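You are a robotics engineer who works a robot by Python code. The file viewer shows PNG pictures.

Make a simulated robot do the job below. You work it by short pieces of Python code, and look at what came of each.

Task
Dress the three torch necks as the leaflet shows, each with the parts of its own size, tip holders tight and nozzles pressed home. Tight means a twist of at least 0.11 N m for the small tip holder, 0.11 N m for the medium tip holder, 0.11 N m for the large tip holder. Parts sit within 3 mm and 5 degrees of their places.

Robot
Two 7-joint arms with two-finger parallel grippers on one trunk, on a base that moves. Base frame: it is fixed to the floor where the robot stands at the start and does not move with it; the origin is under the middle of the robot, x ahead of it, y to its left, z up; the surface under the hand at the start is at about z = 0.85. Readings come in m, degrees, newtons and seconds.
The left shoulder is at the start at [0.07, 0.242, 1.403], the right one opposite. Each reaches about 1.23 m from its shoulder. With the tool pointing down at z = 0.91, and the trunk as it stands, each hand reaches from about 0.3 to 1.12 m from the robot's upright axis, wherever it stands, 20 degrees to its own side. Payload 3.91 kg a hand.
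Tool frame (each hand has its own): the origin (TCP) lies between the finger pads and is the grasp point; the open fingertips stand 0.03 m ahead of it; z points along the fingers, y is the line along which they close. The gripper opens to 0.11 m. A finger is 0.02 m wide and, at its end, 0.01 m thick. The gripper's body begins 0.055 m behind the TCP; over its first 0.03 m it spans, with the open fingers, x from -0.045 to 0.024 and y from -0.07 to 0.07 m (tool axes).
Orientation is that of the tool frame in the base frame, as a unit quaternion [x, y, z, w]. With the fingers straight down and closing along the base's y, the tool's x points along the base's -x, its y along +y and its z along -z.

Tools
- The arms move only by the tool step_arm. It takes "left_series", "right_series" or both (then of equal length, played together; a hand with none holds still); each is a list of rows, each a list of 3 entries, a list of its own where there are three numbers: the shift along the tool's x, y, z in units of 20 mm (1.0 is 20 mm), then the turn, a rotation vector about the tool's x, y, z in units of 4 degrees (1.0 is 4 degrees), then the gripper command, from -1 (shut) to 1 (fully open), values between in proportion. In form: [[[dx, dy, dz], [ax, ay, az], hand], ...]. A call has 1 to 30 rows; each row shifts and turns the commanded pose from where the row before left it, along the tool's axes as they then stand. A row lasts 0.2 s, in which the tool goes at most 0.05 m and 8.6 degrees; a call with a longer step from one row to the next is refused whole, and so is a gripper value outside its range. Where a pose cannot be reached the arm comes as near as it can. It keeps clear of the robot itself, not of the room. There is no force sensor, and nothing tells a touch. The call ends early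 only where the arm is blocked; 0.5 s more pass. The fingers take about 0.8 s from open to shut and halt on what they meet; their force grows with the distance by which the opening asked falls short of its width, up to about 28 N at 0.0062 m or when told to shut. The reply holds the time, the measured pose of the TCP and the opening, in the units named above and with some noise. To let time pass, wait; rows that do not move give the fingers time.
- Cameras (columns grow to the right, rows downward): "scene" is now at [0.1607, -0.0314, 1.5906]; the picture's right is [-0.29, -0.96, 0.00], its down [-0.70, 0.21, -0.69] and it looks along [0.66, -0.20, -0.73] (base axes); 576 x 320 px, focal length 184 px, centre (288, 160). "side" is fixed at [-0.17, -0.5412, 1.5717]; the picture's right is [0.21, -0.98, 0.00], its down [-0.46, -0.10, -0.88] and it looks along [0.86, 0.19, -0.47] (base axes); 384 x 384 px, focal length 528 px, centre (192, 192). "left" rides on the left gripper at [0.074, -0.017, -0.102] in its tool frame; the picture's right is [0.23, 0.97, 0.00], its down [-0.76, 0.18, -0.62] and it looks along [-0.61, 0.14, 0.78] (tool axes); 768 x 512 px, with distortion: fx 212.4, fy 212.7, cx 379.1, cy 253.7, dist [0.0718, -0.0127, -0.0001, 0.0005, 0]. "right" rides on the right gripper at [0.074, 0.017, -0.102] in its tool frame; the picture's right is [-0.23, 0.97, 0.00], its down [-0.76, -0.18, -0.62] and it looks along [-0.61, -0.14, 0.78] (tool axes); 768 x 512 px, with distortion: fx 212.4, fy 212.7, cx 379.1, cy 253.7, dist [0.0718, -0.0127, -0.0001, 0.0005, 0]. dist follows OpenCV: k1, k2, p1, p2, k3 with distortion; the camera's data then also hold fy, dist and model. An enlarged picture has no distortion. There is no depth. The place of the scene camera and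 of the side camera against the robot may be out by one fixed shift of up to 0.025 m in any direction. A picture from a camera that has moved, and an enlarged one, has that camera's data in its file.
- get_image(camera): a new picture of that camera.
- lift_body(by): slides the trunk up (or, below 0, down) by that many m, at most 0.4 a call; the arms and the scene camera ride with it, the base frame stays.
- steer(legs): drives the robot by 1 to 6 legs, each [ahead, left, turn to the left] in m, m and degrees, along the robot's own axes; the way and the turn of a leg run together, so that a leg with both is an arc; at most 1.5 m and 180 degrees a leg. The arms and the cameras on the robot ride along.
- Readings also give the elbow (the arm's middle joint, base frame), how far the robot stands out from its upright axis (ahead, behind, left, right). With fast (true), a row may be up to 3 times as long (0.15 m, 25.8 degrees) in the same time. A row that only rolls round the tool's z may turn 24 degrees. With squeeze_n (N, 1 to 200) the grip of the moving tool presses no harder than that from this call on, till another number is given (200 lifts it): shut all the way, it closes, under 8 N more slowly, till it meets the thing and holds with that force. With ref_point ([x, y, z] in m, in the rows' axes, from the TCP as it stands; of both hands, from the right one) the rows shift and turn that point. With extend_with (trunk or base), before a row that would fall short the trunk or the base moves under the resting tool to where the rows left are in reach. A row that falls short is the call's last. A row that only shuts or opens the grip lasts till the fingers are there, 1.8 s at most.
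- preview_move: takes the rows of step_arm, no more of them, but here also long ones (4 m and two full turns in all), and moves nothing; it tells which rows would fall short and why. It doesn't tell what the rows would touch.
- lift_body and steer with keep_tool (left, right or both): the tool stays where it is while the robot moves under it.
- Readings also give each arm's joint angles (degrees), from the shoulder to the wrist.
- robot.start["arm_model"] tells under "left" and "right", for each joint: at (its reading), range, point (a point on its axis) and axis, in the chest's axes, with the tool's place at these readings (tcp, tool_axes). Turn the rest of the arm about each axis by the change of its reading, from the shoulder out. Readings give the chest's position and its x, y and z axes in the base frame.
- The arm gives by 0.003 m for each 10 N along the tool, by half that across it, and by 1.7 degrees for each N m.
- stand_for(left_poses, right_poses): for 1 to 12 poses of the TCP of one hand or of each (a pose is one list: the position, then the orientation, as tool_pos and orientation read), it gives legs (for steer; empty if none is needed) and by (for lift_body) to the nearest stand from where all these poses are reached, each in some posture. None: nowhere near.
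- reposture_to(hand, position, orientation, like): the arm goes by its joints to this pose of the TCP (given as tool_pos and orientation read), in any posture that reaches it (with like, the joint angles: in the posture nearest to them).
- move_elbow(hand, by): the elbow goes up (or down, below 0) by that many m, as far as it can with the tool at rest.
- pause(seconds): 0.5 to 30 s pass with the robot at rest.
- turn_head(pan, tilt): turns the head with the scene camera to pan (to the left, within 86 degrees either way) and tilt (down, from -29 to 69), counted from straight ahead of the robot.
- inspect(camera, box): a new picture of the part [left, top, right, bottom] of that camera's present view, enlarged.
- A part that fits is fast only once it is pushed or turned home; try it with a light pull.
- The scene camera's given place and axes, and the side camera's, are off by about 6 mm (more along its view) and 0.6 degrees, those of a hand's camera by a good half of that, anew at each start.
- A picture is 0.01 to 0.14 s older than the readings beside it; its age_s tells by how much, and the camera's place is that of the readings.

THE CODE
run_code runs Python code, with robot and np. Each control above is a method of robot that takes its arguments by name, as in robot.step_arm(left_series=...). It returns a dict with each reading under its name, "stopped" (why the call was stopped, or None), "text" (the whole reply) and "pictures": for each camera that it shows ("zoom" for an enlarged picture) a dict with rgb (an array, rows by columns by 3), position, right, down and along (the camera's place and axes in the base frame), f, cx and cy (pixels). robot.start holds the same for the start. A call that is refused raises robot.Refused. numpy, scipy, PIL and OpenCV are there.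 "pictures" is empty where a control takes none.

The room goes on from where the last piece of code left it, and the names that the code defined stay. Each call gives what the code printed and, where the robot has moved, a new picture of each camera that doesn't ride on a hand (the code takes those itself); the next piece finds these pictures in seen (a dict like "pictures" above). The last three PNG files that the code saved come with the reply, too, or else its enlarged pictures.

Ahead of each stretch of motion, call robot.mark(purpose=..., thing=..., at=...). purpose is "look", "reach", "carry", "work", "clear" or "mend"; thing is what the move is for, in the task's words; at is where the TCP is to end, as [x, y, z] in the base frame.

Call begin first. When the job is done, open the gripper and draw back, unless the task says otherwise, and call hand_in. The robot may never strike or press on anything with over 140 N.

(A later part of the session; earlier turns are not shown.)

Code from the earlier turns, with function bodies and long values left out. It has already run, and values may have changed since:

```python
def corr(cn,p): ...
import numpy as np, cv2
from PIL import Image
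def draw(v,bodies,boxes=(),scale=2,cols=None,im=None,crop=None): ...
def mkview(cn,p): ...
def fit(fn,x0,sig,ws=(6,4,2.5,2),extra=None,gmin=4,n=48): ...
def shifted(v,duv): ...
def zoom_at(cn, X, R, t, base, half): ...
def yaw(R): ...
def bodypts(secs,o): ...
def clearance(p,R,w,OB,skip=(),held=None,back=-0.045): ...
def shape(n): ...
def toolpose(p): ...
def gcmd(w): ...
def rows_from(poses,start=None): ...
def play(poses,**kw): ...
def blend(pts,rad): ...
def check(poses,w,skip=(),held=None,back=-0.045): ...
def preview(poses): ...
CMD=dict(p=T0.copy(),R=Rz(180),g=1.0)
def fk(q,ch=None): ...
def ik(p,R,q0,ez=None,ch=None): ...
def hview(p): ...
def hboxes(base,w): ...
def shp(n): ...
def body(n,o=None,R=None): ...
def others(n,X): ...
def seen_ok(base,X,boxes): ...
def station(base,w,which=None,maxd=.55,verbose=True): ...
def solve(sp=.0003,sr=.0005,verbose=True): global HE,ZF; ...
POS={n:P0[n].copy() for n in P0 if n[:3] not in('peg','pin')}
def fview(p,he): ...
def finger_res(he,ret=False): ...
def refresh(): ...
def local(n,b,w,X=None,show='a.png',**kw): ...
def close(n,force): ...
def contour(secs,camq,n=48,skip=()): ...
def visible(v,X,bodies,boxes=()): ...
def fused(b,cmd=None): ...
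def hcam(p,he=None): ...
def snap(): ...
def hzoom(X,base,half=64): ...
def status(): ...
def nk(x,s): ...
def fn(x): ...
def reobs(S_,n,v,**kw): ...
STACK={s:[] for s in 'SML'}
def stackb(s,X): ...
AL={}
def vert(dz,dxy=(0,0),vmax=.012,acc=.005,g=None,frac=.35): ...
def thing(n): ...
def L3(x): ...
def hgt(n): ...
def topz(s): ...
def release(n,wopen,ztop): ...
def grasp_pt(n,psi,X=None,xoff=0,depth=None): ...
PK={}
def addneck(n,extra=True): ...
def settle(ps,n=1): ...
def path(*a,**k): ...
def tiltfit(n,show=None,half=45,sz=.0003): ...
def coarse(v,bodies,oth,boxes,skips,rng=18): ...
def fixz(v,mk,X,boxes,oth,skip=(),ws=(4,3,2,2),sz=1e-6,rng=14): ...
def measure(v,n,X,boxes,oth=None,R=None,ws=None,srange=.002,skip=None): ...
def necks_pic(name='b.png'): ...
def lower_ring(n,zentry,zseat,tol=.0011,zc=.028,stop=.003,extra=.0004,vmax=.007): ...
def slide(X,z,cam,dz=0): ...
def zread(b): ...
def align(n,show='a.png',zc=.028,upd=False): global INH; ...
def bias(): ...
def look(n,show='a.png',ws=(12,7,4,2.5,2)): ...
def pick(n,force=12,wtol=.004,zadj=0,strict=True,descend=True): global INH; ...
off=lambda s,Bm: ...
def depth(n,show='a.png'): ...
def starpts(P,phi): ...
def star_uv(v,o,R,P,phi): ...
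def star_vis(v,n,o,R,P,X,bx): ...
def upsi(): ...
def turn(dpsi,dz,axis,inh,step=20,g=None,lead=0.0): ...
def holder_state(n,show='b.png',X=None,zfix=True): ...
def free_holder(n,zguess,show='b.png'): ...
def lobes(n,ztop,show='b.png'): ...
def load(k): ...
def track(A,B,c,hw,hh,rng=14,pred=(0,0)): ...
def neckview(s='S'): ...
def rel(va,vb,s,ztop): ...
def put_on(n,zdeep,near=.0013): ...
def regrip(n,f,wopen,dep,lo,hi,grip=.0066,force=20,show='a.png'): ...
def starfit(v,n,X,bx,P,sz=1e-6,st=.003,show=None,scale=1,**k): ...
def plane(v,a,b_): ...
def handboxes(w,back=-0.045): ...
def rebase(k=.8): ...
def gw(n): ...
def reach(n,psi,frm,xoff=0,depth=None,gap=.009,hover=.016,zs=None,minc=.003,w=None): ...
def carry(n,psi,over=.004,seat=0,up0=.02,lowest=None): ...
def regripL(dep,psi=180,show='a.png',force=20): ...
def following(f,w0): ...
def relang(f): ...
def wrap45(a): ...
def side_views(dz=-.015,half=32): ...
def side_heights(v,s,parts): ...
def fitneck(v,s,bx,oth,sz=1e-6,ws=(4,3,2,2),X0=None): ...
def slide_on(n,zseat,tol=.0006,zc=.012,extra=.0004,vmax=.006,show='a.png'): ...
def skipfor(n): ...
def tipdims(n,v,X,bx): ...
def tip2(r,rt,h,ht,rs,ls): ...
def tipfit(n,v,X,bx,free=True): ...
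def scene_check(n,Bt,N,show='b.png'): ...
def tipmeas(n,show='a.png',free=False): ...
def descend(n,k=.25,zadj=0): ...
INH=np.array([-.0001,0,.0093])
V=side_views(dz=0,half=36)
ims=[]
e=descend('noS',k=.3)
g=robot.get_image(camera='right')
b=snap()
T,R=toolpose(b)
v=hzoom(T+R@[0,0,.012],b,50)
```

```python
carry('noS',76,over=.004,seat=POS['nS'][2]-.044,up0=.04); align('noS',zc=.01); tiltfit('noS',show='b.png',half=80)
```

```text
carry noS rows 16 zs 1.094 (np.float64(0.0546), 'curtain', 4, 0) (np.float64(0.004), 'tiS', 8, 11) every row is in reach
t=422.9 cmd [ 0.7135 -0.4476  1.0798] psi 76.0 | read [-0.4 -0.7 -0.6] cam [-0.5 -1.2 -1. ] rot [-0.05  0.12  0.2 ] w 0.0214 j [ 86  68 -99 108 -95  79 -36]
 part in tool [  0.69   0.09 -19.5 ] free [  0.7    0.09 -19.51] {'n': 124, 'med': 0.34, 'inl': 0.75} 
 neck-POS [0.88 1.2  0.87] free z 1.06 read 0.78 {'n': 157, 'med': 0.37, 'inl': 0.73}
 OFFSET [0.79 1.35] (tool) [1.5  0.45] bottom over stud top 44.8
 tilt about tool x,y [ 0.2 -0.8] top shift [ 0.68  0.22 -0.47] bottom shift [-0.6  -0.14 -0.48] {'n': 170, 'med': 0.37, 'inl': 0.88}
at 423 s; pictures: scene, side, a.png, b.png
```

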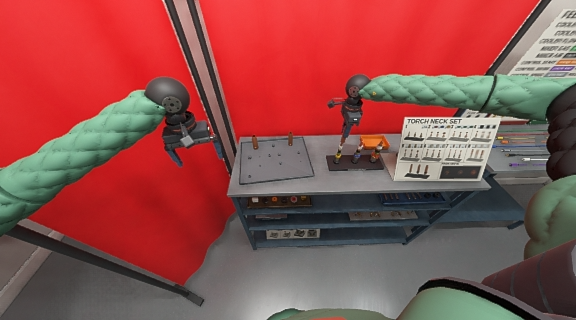

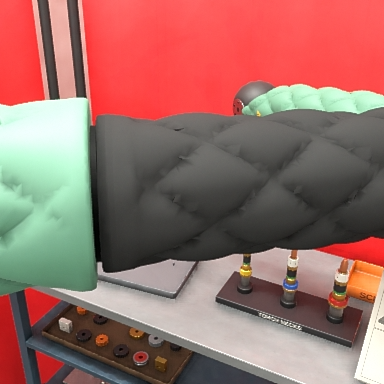

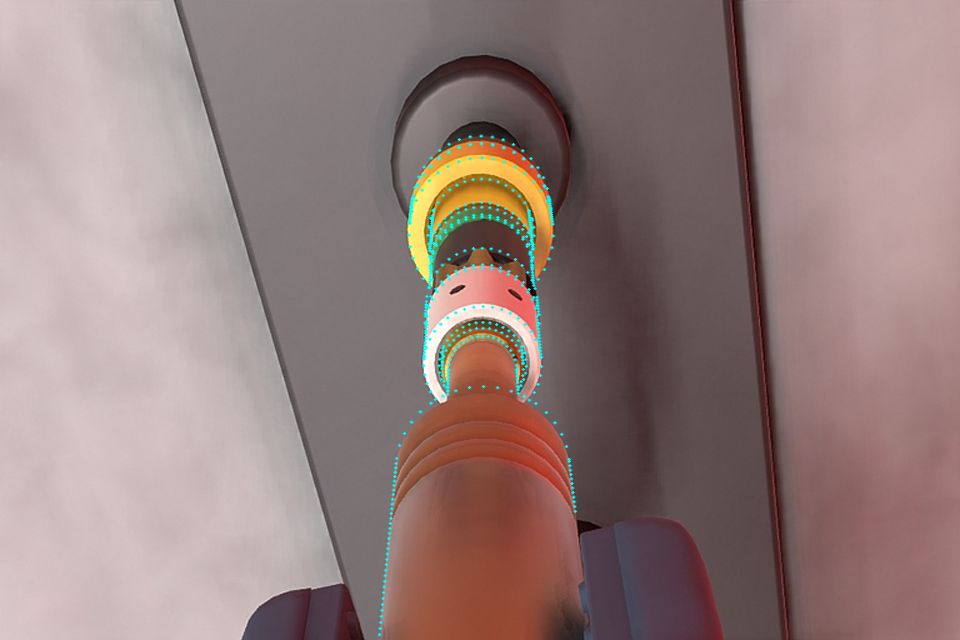

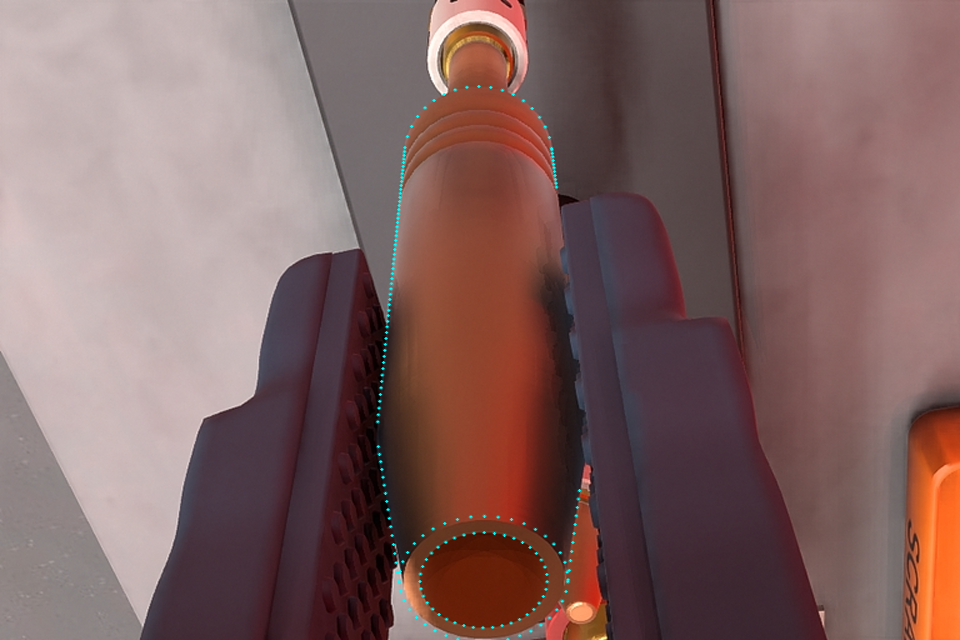

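```python
play(vert(-.0265,(.0006,.0012),vmax=.010,acc=.005,frac=.3)); status()
def nozmeas(n,show='a.png'):
    s=n[-1]; align(n,zc=.005,show=show); x=tiltfit(n,half=80)
    Bt=body(n,AL['Y']); e=scene_check(n,Bt,AL['N']); return e
e=nozmeas('noS')
```

```text
t=424.4 cmd [ 0.7141 -0.4464  1.0533] psi 76.0 | read [ 1.  -1.8 -1.7] cam [ 0.1 -0.8 -0.9] rot [0.04 0.29 0.22] w 0.0214 j [ 84  68 -99 106 -97  77 -36]
 part in tool [ -0.    -0.28 -19.5 ] free [  0.21  -0.23 -20.08] {'n': 122, 'med': 0.56, 'inl': 0.75} 
 neck-POS [-0.51  0.94  1.61] free z 2.04 read 1.29 {'n': 110, 'med': 0.44, 'inl': 0.71}
 OFFSET [-0.73  0.51] (tool) [ 0.32 -0.83] bottom over stud top 17.6
 tilt about tool x,y [ 0.4 -0.8] top shift [ 1.35  0.57 -0.45] bottom shift [ 0.13 -0.04 -0.45] {'n': 175, 'med': 0.35, 'inl': 0.87}
 scene: part is 0.54 mm along [-0.61 -0.79] from the hand-camera estimate; dz -0.58 {'n': 177, 'med': 0.51, 'inl': 0.79} {'n': 96, 'med': 0.2, 'inl': 0.78}
at 424 s; pictures: scene, side, a.png, b.png
```

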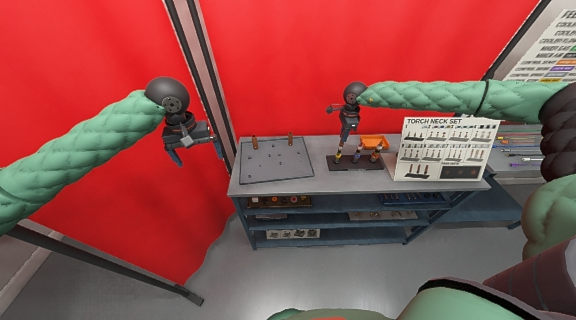

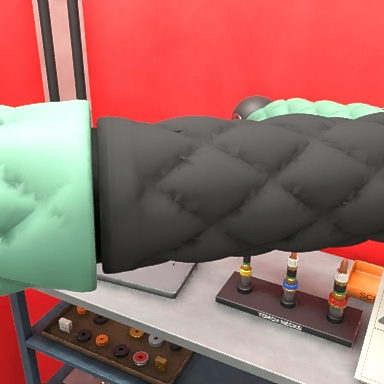

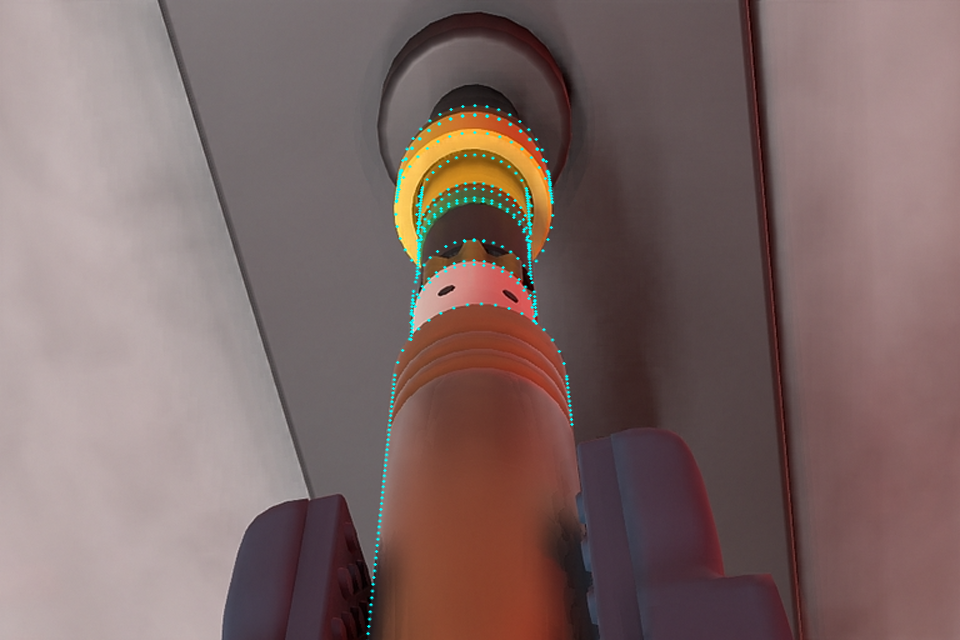

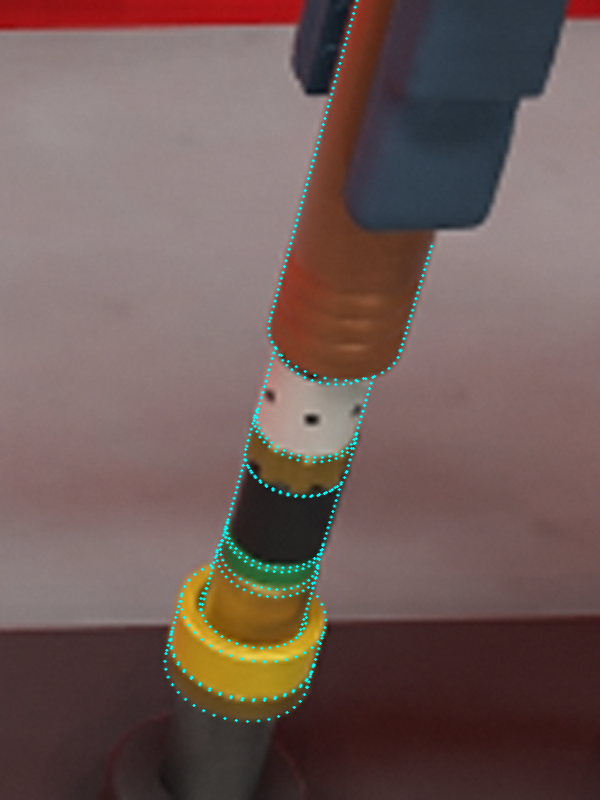

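```python
play(vert(-.009,(-.00045,.00065),vmax=.002,acc=.002,frac=.12)); status(); e=nozmeas('noS')
```

```text
t=425.8 cmd [ 0.7136 -0.4457  1.0443] psi 76.0 | read [-0.2 -0.9  0.6] cam [ 0.  -0.3 -0.1] rot [-0.01  0.19  0.15] w 0.0214 j [ 84  67 -99 106 -97  76 -36]
 part in tool [  1.05   0.17 -19.5 ] free [  1.04   0.17 -19.48] {'n': 132, 'med': 0.51, 'inl': 0.76} 
 neck-POS [-0.14  0.53  1.08] free z 1.93 read -0.26 {'n': 107, 'med': 0.38, 'inl': 0.72}
 OFFSET [-0.57 -1.48] (tool) [-1.58 -0.2 ] bottom over stud top 9.1
 tilt about tool x,y [ 0.3 -0.7] top shift [ 0.39  0.17 -0.56] bottom shift [-0.63 -0.25 -0.56] {'n': 166, 'med': 0.32, 'inl': 0.85}
 scene: part is 1.57 mm along [-0.61 -0.79] from the hand-camera estimate; dz -0.43 {'n': 141, 'med': 0.44, 'inl': 0.82} {'n': 102, 'med': 0.19, 'inl': 0.78}
at 426 s; pictures: scene, side, a.png, b.png
```

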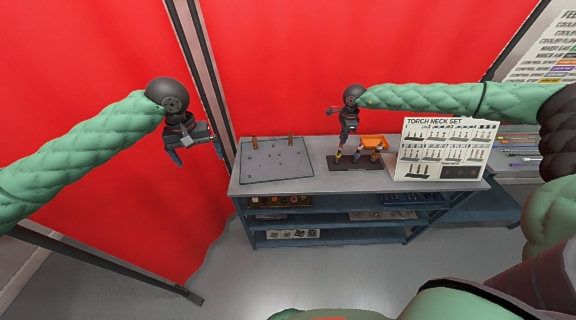

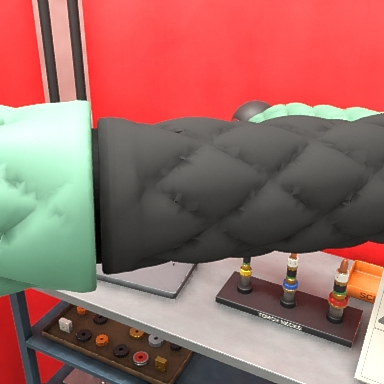

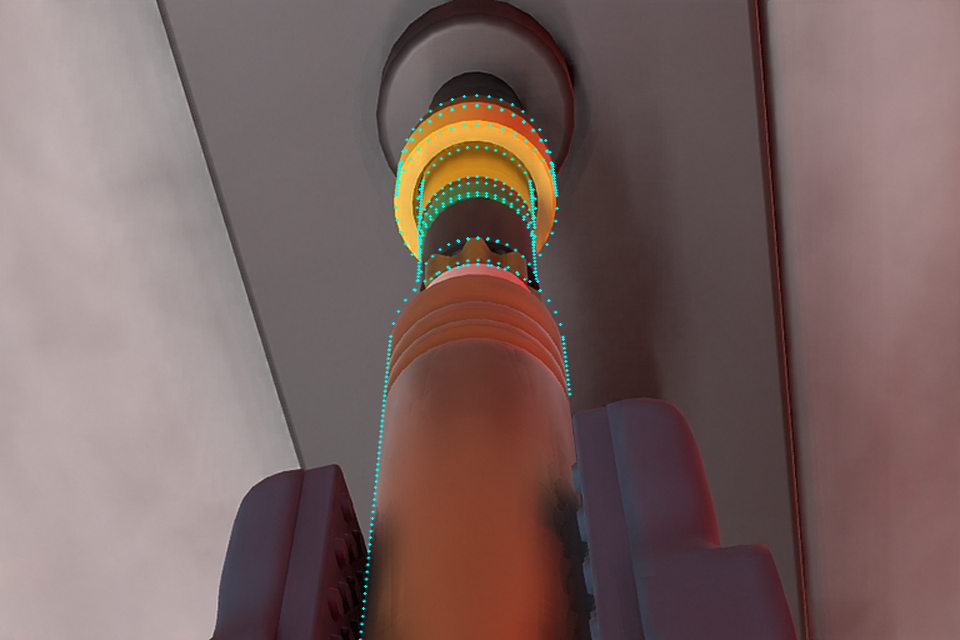

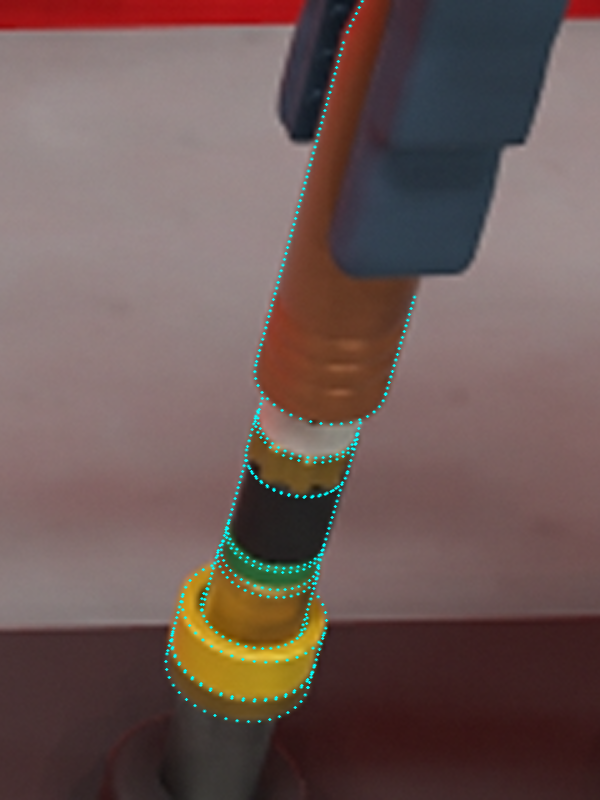

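```python
def nozz(n,show='b.png'):
    """nozzle bottom height from the scene camera, against the collar and the flange"""
    s=n[-1]; N=POS['n'+s]; b=snap(); T,R=toolpose(b); X=T+R@INH; X=np.r_[N[:2],X[2]+zread(b)]
    bs=robot.get_image(camera='scene')['pictures']['scene']; R_,t_=corr('scene',bs); vs=mkview('scene',zoom_at('scene',N+[0,0,-.025],R_,t_,bs,24))
    bx=hboxes(b,CMD['r']['right_gripper_width']); K=dict(zip(STACK[s],stackb(s,N))); nb=body('n'+s,N); Bt=body(n,X); allb=[nb]+list(K.values())
    use=[nb,K['col'+s]]; dX=coarse(vs,use,allb+[Bt],bx,[(),()],25); sh=vs.proj(N+dX)[0]-vs.proj(N)[0]
    def fn(x):
        v=shifted(vs,x[:2]); B=body(n,X+[0,0,x[2]])
        return [(v,u,[o for o in allb+[B] if o is not u],bx,()) for u in use]+[(v,B,allb,bx,())]
    x,info=fit(fn,np.r_[sh,0],[4,4,.004],ws=(8,5,4,3,3)); L=fn(x)
    print(' nozzle bottom rel. stud top: by arm %.1f, seen %.1f'%((X[2]-hgt(n)-N[2])*1e3,(X[2]+x[2]-hgt(n)-N[2])*1e3),info)
    a=draw(L[0][0],[l[1] for l in L],bx,scale=2.5)[:,420:1020]; c=draw(L[0][0],[],[],scale=2.5)[:,420:1020]
    Image.fromarray(np.hstack([a,c])).save(show)
    v=hzoom(N-[0,0,.03],b,60); Image.fromarray(draw(v,[],[],scale=1.25)).save('a.png')
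play(vert(-.039,vmax=.007,acc=.003)); status(); nozz('noS')
```

```text
t=427.7 cmd [ 0.7136 -0.4457  1.0053] psi 76.0 | read [-0.4 -1.1 -0.2] cam [-0.1 -0.8 -0.5] rot [-0.06  0.22  0.19] w 0.0214 j [  81   66 -100  105  -99   73  -36]
 nozzle bottom rel. stud top: by arm -29.2, seen -28.6 {'n': 309, 'med': 0.6, 'inl': 0.63}
at 428 s; pictures: scene, side, b.png, a.png
```

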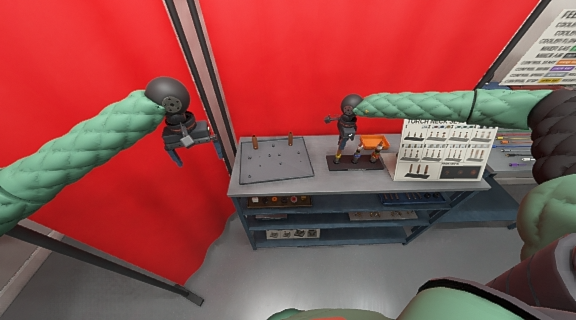

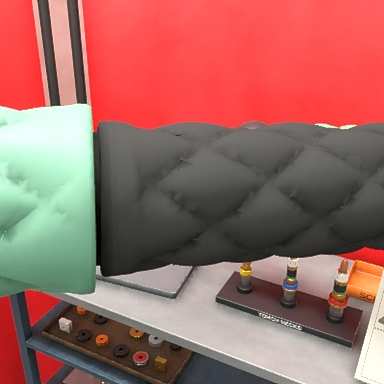

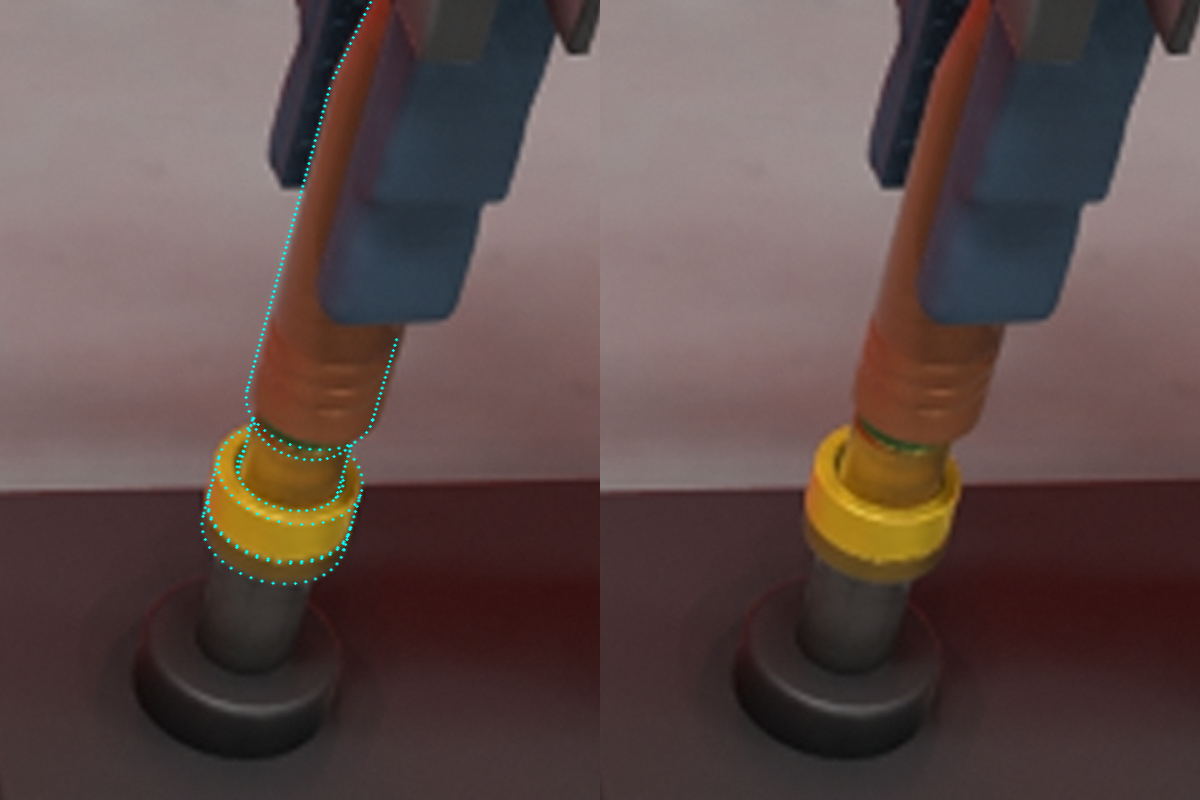

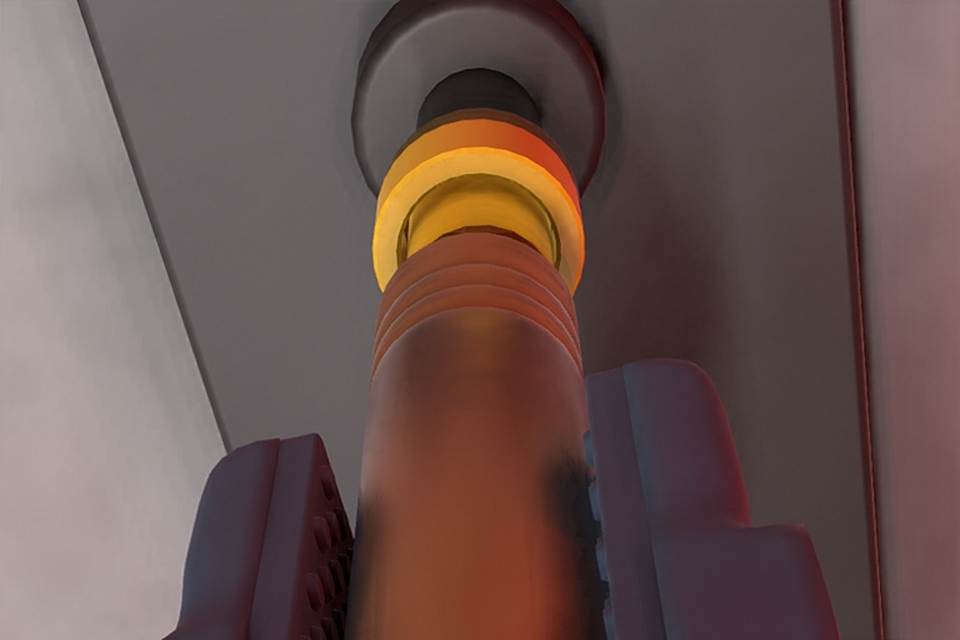

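```python
robot.mark(purpose='work',thing='press the small nozzle home',at=L3(CMD['p']+[0,0,-.015]))
play(vert(-.019,(.0002,.0004),vmax=.003,acc=.002,frac=.15),squeeze_n=200); status(); nozz('noS')
```

```text
t=429.7 cmd [ 0.7138 -0.4453  0.9863] psi 76.0 | read [-0.4 -0.8  2.5] cam [ 0.1 -1.   2.9] rot [-0.08  0.17  0.16] w 0.0214 j [  80   66 -101  104  -99   72  -36]
 nozzle bottom rel. stud top: by arm -45.1, seen -43.1 {'n': 240, 'med': 0.58, 'inl': 0.75}
at 430 s; pictures: scene, side, b.png, a.png
```

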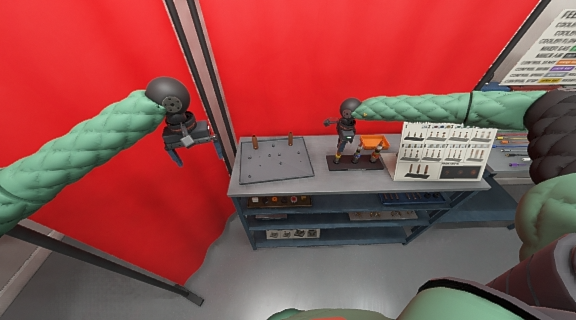

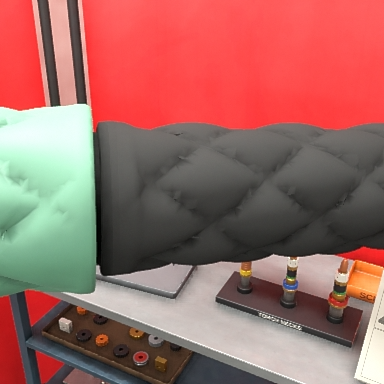

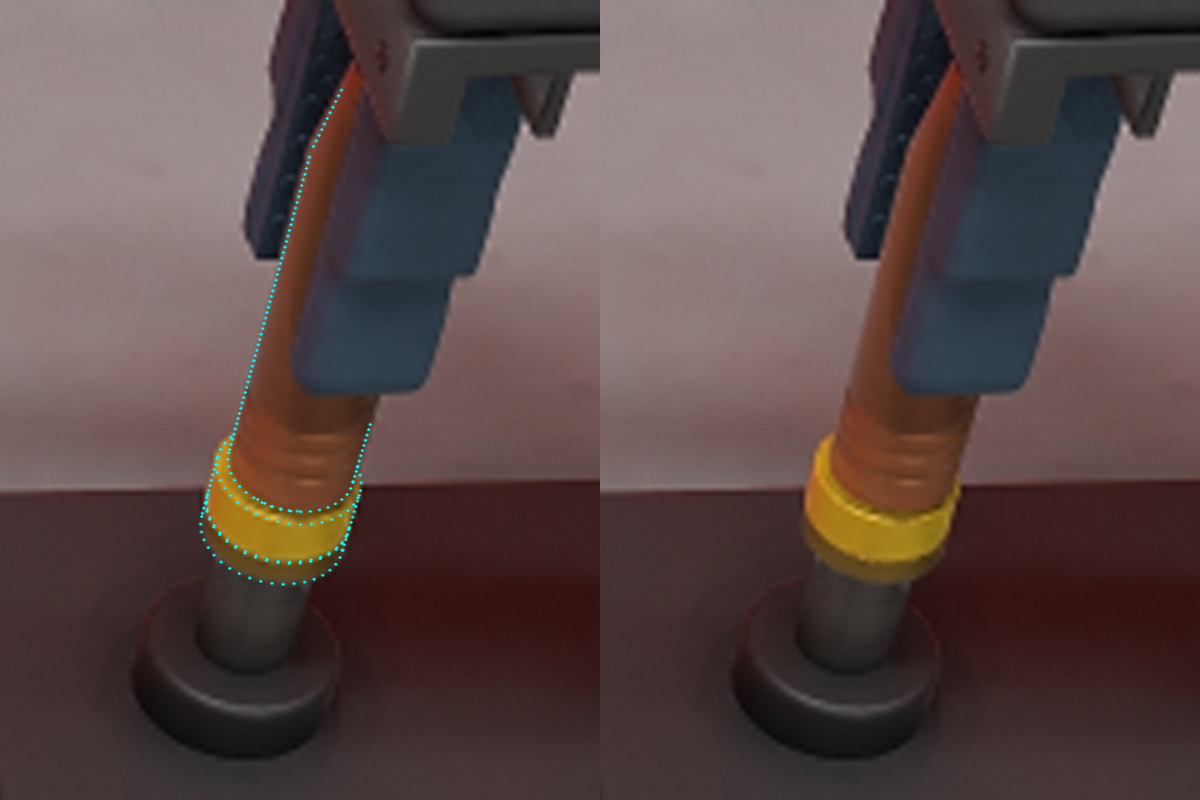

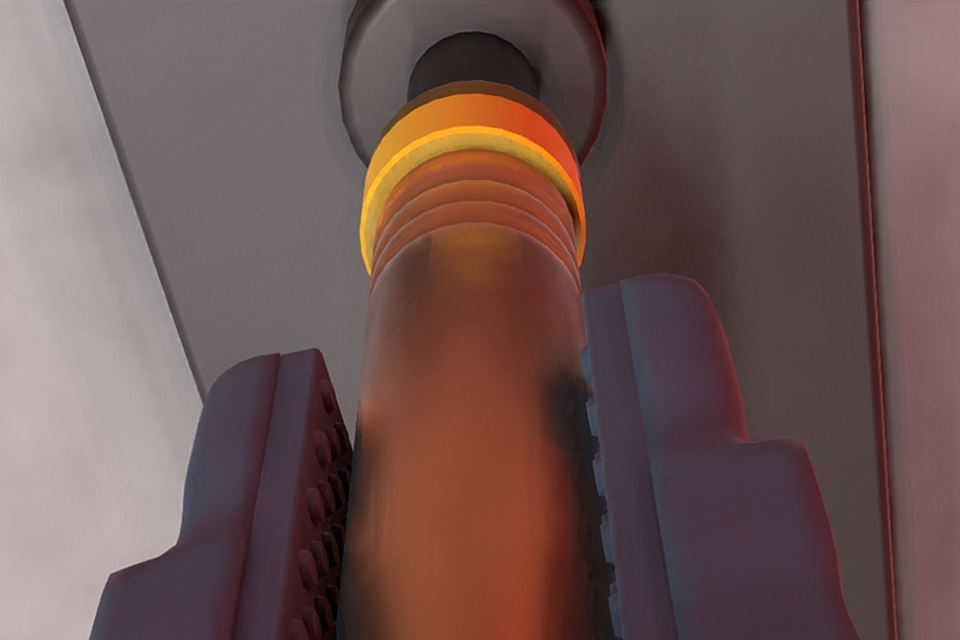

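```python
b=snap(); T,R=toolpose(b); Rc,tc=hcam(b); 
p0=zoom_at('right',T+R@[0,0,.025],Rc,tc,b,100); print({k:v for k,v in p0.items() if k!='rgb'})
FIXBOX=[300,205,510,345]
def fixpic(): return robot.inspect(camera='right',box=FIXBOX)['pictures']['zoom']['rgb']
A0=fixpic()
play(vert(-.006,vmax=.002,acc=.002)); status(); nozz('noS'); A1=fixpic()
Image.fromarray(np.hstack([A0[:,150:620],A1[:,150:620]])).resize((1410,768),Image.LANCZOS).save('c.png')
```

```text
{'position': array([ 0.7484, -0.3784,  1.091 ]), 'right': array([ 0.8923, -0.4515, -0.002 ]), 'down': array([-0.3515, -0.6974,  0.6245]), 'along': array([-0.2834, -0.5566, -0.781 ]), 'f': 824.7, 'cx': 380.4, 'cy': 360.4, 'age_s': 0.045}
t=430.7 cmd [ 0.7138 -0.4453  0.9803] psi 76.0 | read [ 0.2 -0.1  6.9] cam [ 1.2 -0.7  7.6] rot [0.06 0.13 0.27] w 0.0215 j [  80   66 -101  104  -99   71  -36]
 nozzle bottom rel. stud top: by arm -46.5, seen -44.3 {'n': 224, 'med': 0.55, 'inl': 0.74}
at 431 s; pictures: scene, side, b.png, a.png, c.png
```

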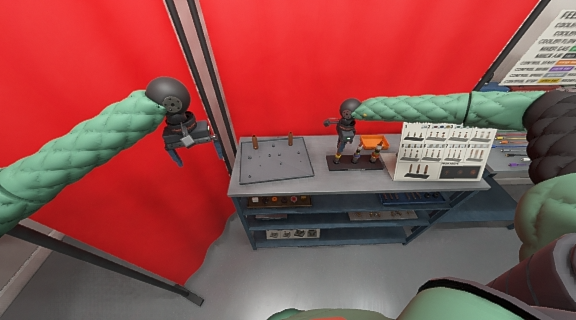

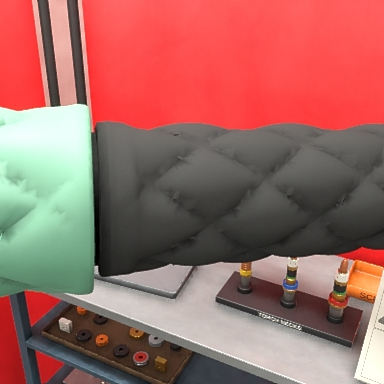

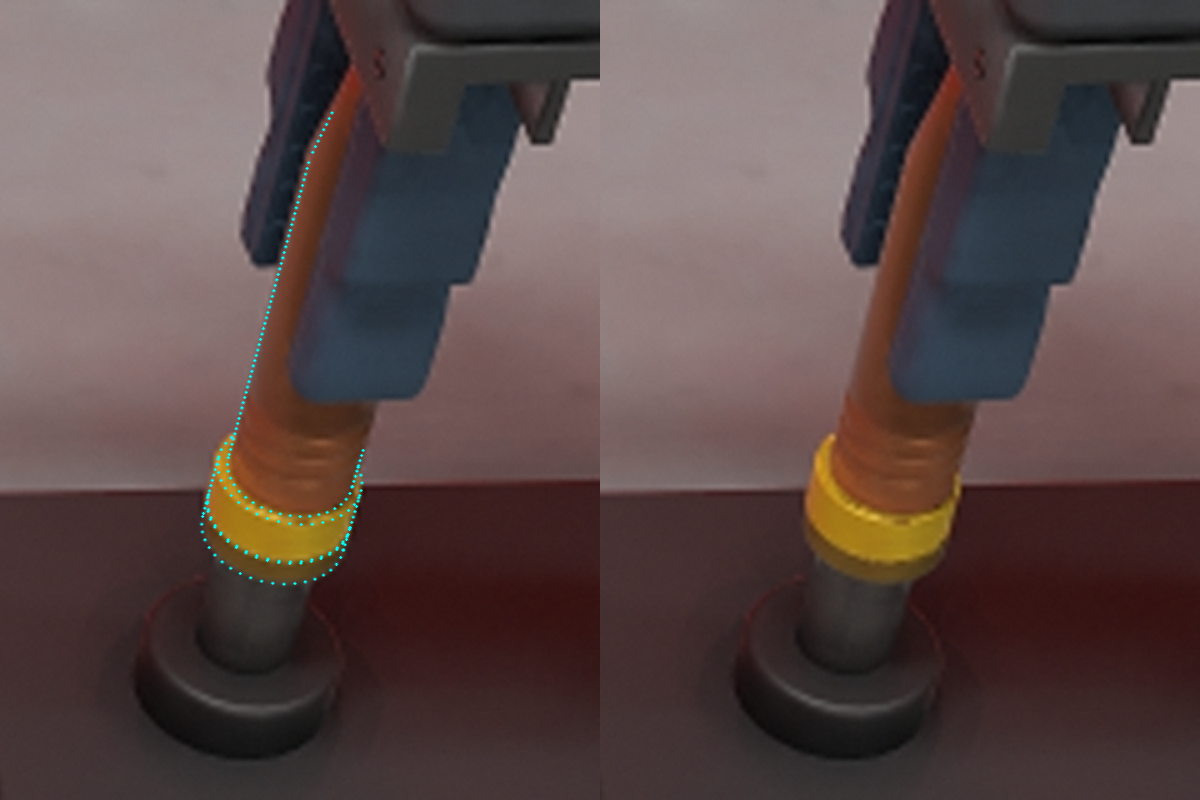

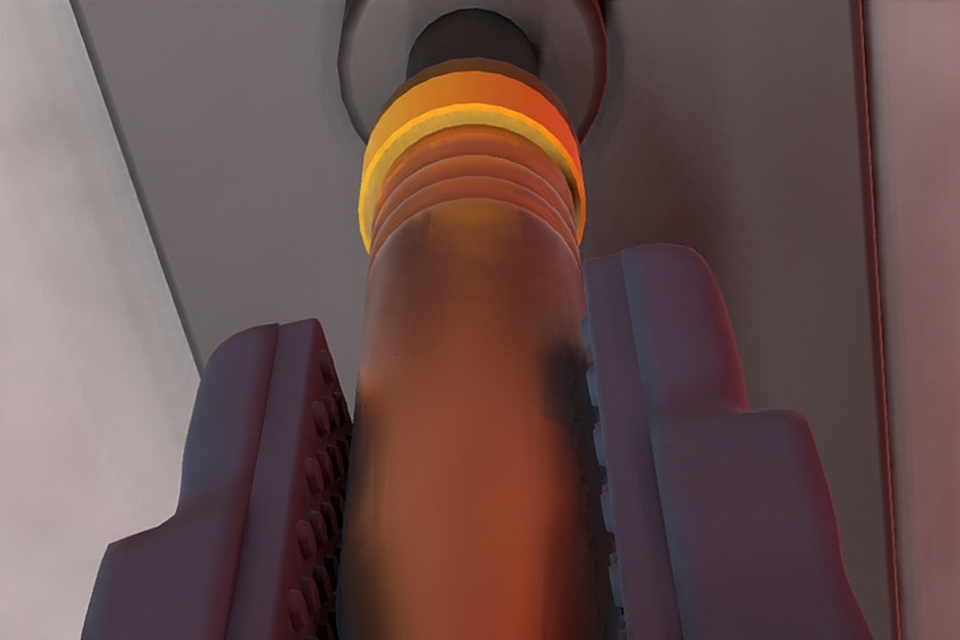

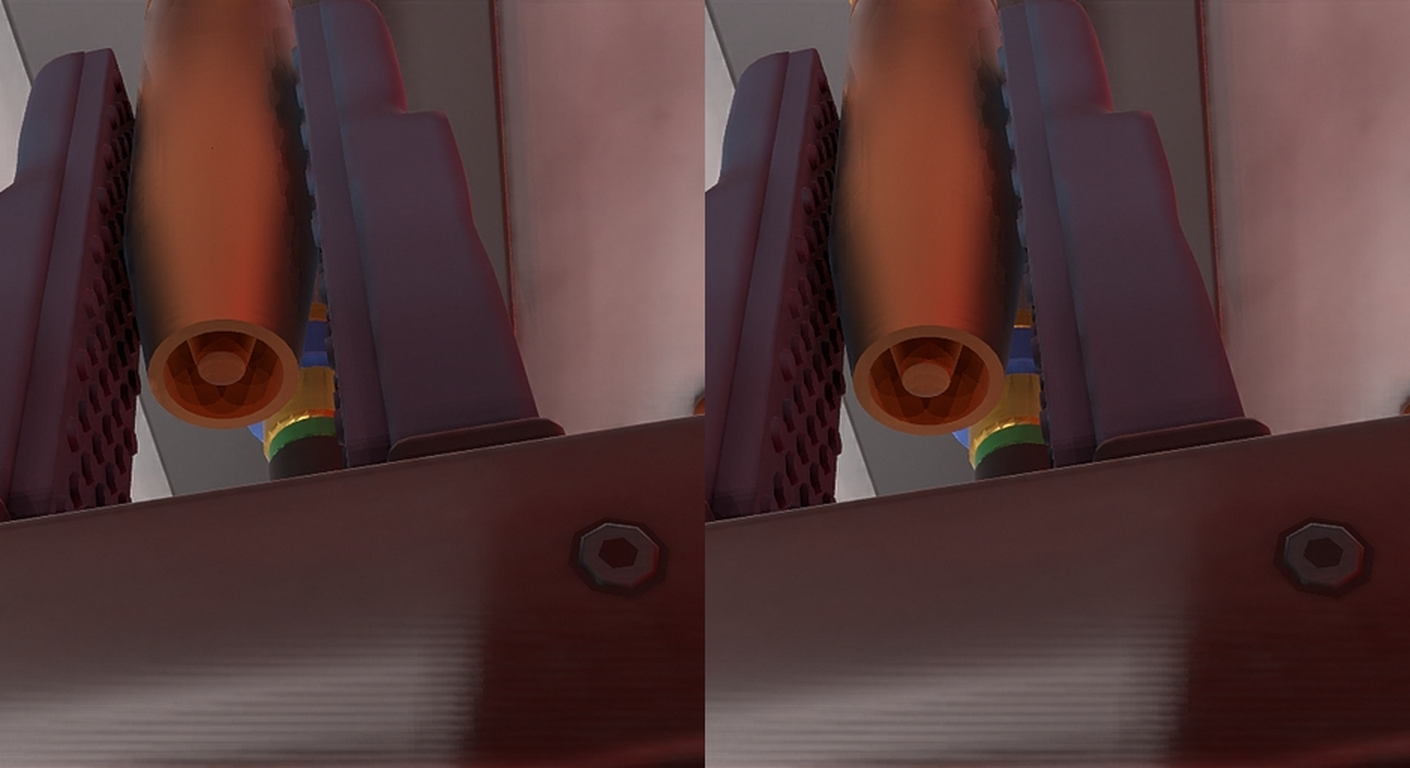

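```python
def mouth(n,half=22):
    b=snap(); T,R=toolpose(b); X=T+R@INH; v=hzoom(X,b,half); return v,b
def gauge(n,show=None):
    """depth of the contact tip's end below the nozzle's mouth, from the hand camera"""
    s=n[-1]; v,b=mouth(n,26+4*'SML'.index(s)); T,R=toolpose(b); bx=hboxes(b,CMD['r']['right_gripper_width']); X=T+R@INH
    return v,b,X,bx
G=[]; v,b,X,bx=gauge('noS'); G.append(draw(v,[],[],scale=1)[:,140:630])
play(vert(-.004,vmax=.002,acc=.002)); status(); nozz('noS')
v,b,X,bx=gauge('noS'); G.append(draw(v,[],[],scale=1)[:,140:630]); Image.fromarray(np.hstack(G)).save('c.png')
```

```text
t=431.5 cmd [ 0.7138 -0.4453  0.9763] psi 76.0 | read [0.1 0.  6.4] cam [ 0.7 -0.6  7. ] rot [0.04 0.09 0.11] w 0.0208 j [  80   66 -101  104 -100   71  -36]
Traceback (most recent call last):
  File "code141", line 8, in <module>
    play(vert(-.004,vmax=.002,acc=.002)); status(); nozz('noS')
                                                    ~~~~^^^^^^^
  File "code138", line 5, in nozz
    bx=hboxes(b,CMD['r']['right_gripper_width']); K=dict(zip(STACK[s],stackb(s,N))); nb=body('n'+s,N); Bt=body(n,X); allb=[nb]+list(K.values())
                                                                      ~~~~~~^^^^^
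  File "code31", line 6, in stackb
    def stackb(s,X): return [(shp(k),X+[0,0,POS[k][2]-POS['n'+s][2]],I3) for k in STACK[s]]
                              ~~~^^^
  File "code14", line 36, in shape
    def shape(n): return G[n[:-1]][0](*DIM[n])
                         ~^^^^^^^^
TypeError: list indices must be integers or slices, not str
at 432 s; pictures: scene, side, 1221_zoom.png, 1226_zoom.png
```

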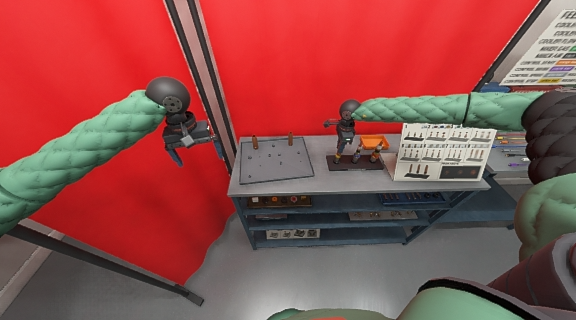

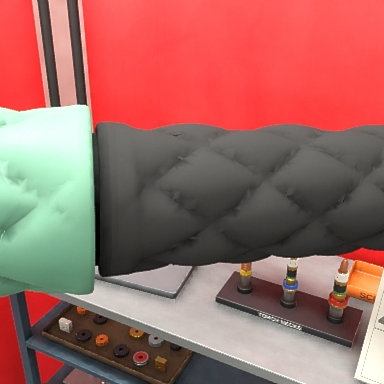

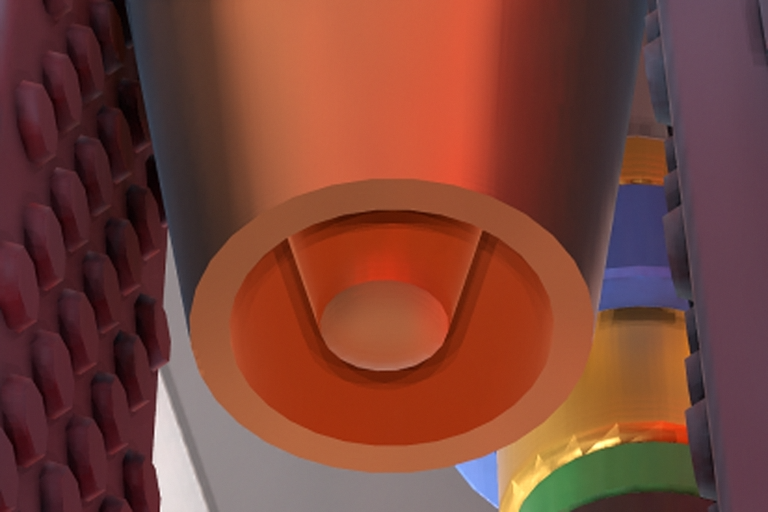

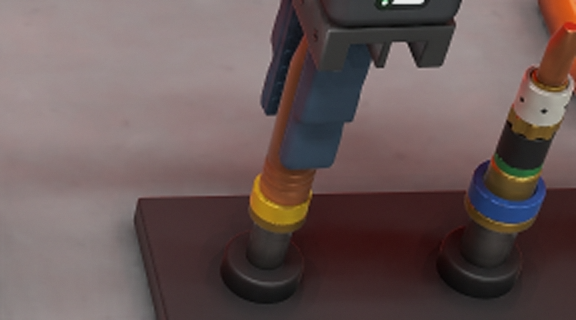

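```python
import linecache,re
GA=G
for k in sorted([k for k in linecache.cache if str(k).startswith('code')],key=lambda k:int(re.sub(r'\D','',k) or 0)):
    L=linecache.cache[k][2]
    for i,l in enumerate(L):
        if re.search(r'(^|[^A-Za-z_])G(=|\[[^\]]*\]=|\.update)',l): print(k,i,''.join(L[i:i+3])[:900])
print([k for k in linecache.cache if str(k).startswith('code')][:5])
import gc
c=[o for o in gc.get_objects() if isinstance(o,dict) and 'col' in o and 'no' in o and 'ti' in o]; print(c)
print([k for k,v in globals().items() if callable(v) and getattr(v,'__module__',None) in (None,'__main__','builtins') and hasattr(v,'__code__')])
```

```text
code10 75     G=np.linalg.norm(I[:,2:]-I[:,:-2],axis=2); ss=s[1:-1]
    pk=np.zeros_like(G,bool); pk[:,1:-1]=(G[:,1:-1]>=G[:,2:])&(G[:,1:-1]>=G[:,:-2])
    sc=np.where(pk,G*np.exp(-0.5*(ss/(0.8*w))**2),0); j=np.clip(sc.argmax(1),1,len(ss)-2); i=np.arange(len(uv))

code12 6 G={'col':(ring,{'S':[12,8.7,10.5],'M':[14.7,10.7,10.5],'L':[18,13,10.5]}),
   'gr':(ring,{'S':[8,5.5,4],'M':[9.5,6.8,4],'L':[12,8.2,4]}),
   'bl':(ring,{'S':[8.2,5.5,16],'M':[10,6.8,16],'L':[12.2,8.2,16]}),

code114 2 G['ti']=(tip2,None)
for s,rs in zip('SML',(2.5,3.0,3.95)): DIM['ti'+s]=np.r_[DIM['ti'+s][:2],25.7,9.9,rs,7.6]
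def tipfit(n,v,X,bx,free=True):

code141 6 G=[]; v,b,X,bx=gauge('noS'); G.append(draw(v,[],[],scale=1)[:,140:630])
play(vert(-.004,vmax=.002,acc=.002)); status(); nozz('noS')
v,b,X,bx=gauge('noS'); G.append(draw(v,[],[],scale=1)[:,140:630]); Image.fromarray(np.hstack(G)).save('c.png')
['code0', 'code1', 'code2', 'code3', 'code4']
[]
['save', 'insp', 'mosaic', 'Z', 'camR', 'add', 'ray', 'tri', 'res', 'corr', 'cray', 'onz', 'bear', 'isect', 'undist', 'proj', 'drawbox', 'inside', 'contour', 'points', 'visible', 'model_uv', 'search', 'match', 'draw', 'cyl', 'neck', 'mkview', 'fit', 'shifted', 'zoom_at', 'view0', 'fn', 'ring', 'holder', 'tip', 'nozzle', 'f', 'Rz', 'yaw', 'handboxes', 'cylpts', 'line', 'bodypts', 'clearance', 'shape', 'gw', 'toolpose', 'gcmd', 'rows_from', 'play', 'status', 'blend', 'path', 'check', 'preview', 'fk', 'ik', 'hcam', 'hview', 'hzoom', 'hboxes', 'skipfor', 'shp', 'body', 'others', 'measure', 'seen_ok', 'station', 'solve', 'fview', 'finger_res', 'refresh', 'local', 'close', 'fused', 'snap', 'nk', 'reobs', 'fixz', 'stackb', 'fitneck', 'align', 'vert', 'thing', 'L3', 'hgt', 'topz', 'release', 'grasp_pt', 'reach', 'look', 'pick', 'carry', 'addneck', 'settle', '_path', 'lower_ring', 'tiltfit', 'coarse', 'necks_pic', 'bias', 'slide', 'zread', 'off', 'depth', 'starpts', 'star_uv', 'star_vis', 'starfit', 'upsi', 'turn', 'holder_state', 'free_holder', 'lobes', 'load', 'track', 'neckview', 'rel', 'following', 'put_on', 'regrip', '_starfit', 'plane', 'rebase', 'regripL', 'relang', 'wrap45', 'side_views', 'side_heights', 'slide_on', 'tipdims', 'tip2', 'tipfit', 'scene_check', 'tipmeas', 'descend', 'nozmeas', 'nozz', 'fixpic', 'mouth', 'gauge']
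at 432 s; pictures: none, as the robot has not moved
```

```python
L=linecache.cache['code12'][2]; j=6
while not L[j].rstrip().endswith('})}'): j+=1
src=''.join(L[6:j+1]); print(src); exec(src); G['ti']=(tip2,None)
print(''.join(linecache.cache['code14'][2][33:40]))
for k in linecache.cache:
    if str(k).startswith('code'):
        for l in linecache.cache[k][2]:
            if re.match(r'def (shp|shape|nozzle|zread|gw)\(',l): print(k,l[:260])
nozz('noS'); v,b,X,bx=gauge('noS'); GA.append(draw(v,[],[],scale=1)[:,140:630]); Image.fromarray(np.hstack(GA)).save('c.png')
```

```text
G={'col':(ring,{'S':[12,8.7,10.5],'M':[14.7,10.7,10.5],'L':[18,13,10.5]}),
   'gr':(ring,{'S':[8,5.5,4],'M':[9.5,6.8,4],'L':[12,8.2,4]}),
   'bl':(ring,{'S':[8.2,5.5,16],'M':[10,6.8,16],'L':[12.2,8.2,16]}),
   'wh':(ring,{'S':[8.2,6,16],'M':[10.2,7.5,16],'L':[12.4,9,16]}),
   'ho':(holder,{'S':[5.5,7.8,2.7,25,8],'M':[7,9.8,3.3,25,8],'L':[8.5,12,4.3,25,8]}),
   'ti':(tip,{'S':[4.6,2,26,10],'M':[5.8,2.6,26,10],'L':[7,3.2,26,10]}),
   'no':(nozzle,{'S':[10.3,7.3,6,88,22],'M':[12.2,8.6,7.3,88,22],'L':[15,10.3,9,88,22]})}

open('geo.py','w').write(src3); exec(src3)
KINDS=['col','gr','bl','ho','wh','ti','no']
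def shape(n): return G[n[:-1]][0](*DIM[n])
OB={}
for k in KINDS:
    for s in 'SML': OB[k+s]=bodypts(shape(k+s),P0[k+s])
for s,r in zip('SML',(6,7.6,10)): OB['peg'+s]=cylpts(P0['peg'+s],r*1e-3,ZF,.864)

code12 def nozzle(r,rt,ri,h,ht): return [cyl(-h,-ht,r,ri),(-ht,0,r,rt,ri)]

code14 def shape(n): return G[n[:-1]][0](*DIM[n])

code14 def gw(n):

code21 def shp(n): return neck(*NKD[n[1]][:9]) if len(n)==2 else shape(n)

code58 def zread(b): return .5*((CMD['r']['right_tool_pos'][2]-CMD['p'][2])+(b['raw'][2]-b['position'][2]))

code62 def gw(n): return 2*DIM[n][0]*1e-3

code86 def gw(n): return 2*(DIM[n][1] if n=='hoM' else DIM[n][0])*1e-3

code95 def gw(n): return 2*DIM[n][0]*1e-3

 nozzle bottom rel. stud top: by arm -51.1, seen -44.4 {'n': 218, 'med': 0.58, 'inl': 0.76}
at 432 s; pictures: b.png, a.png, c.png
```

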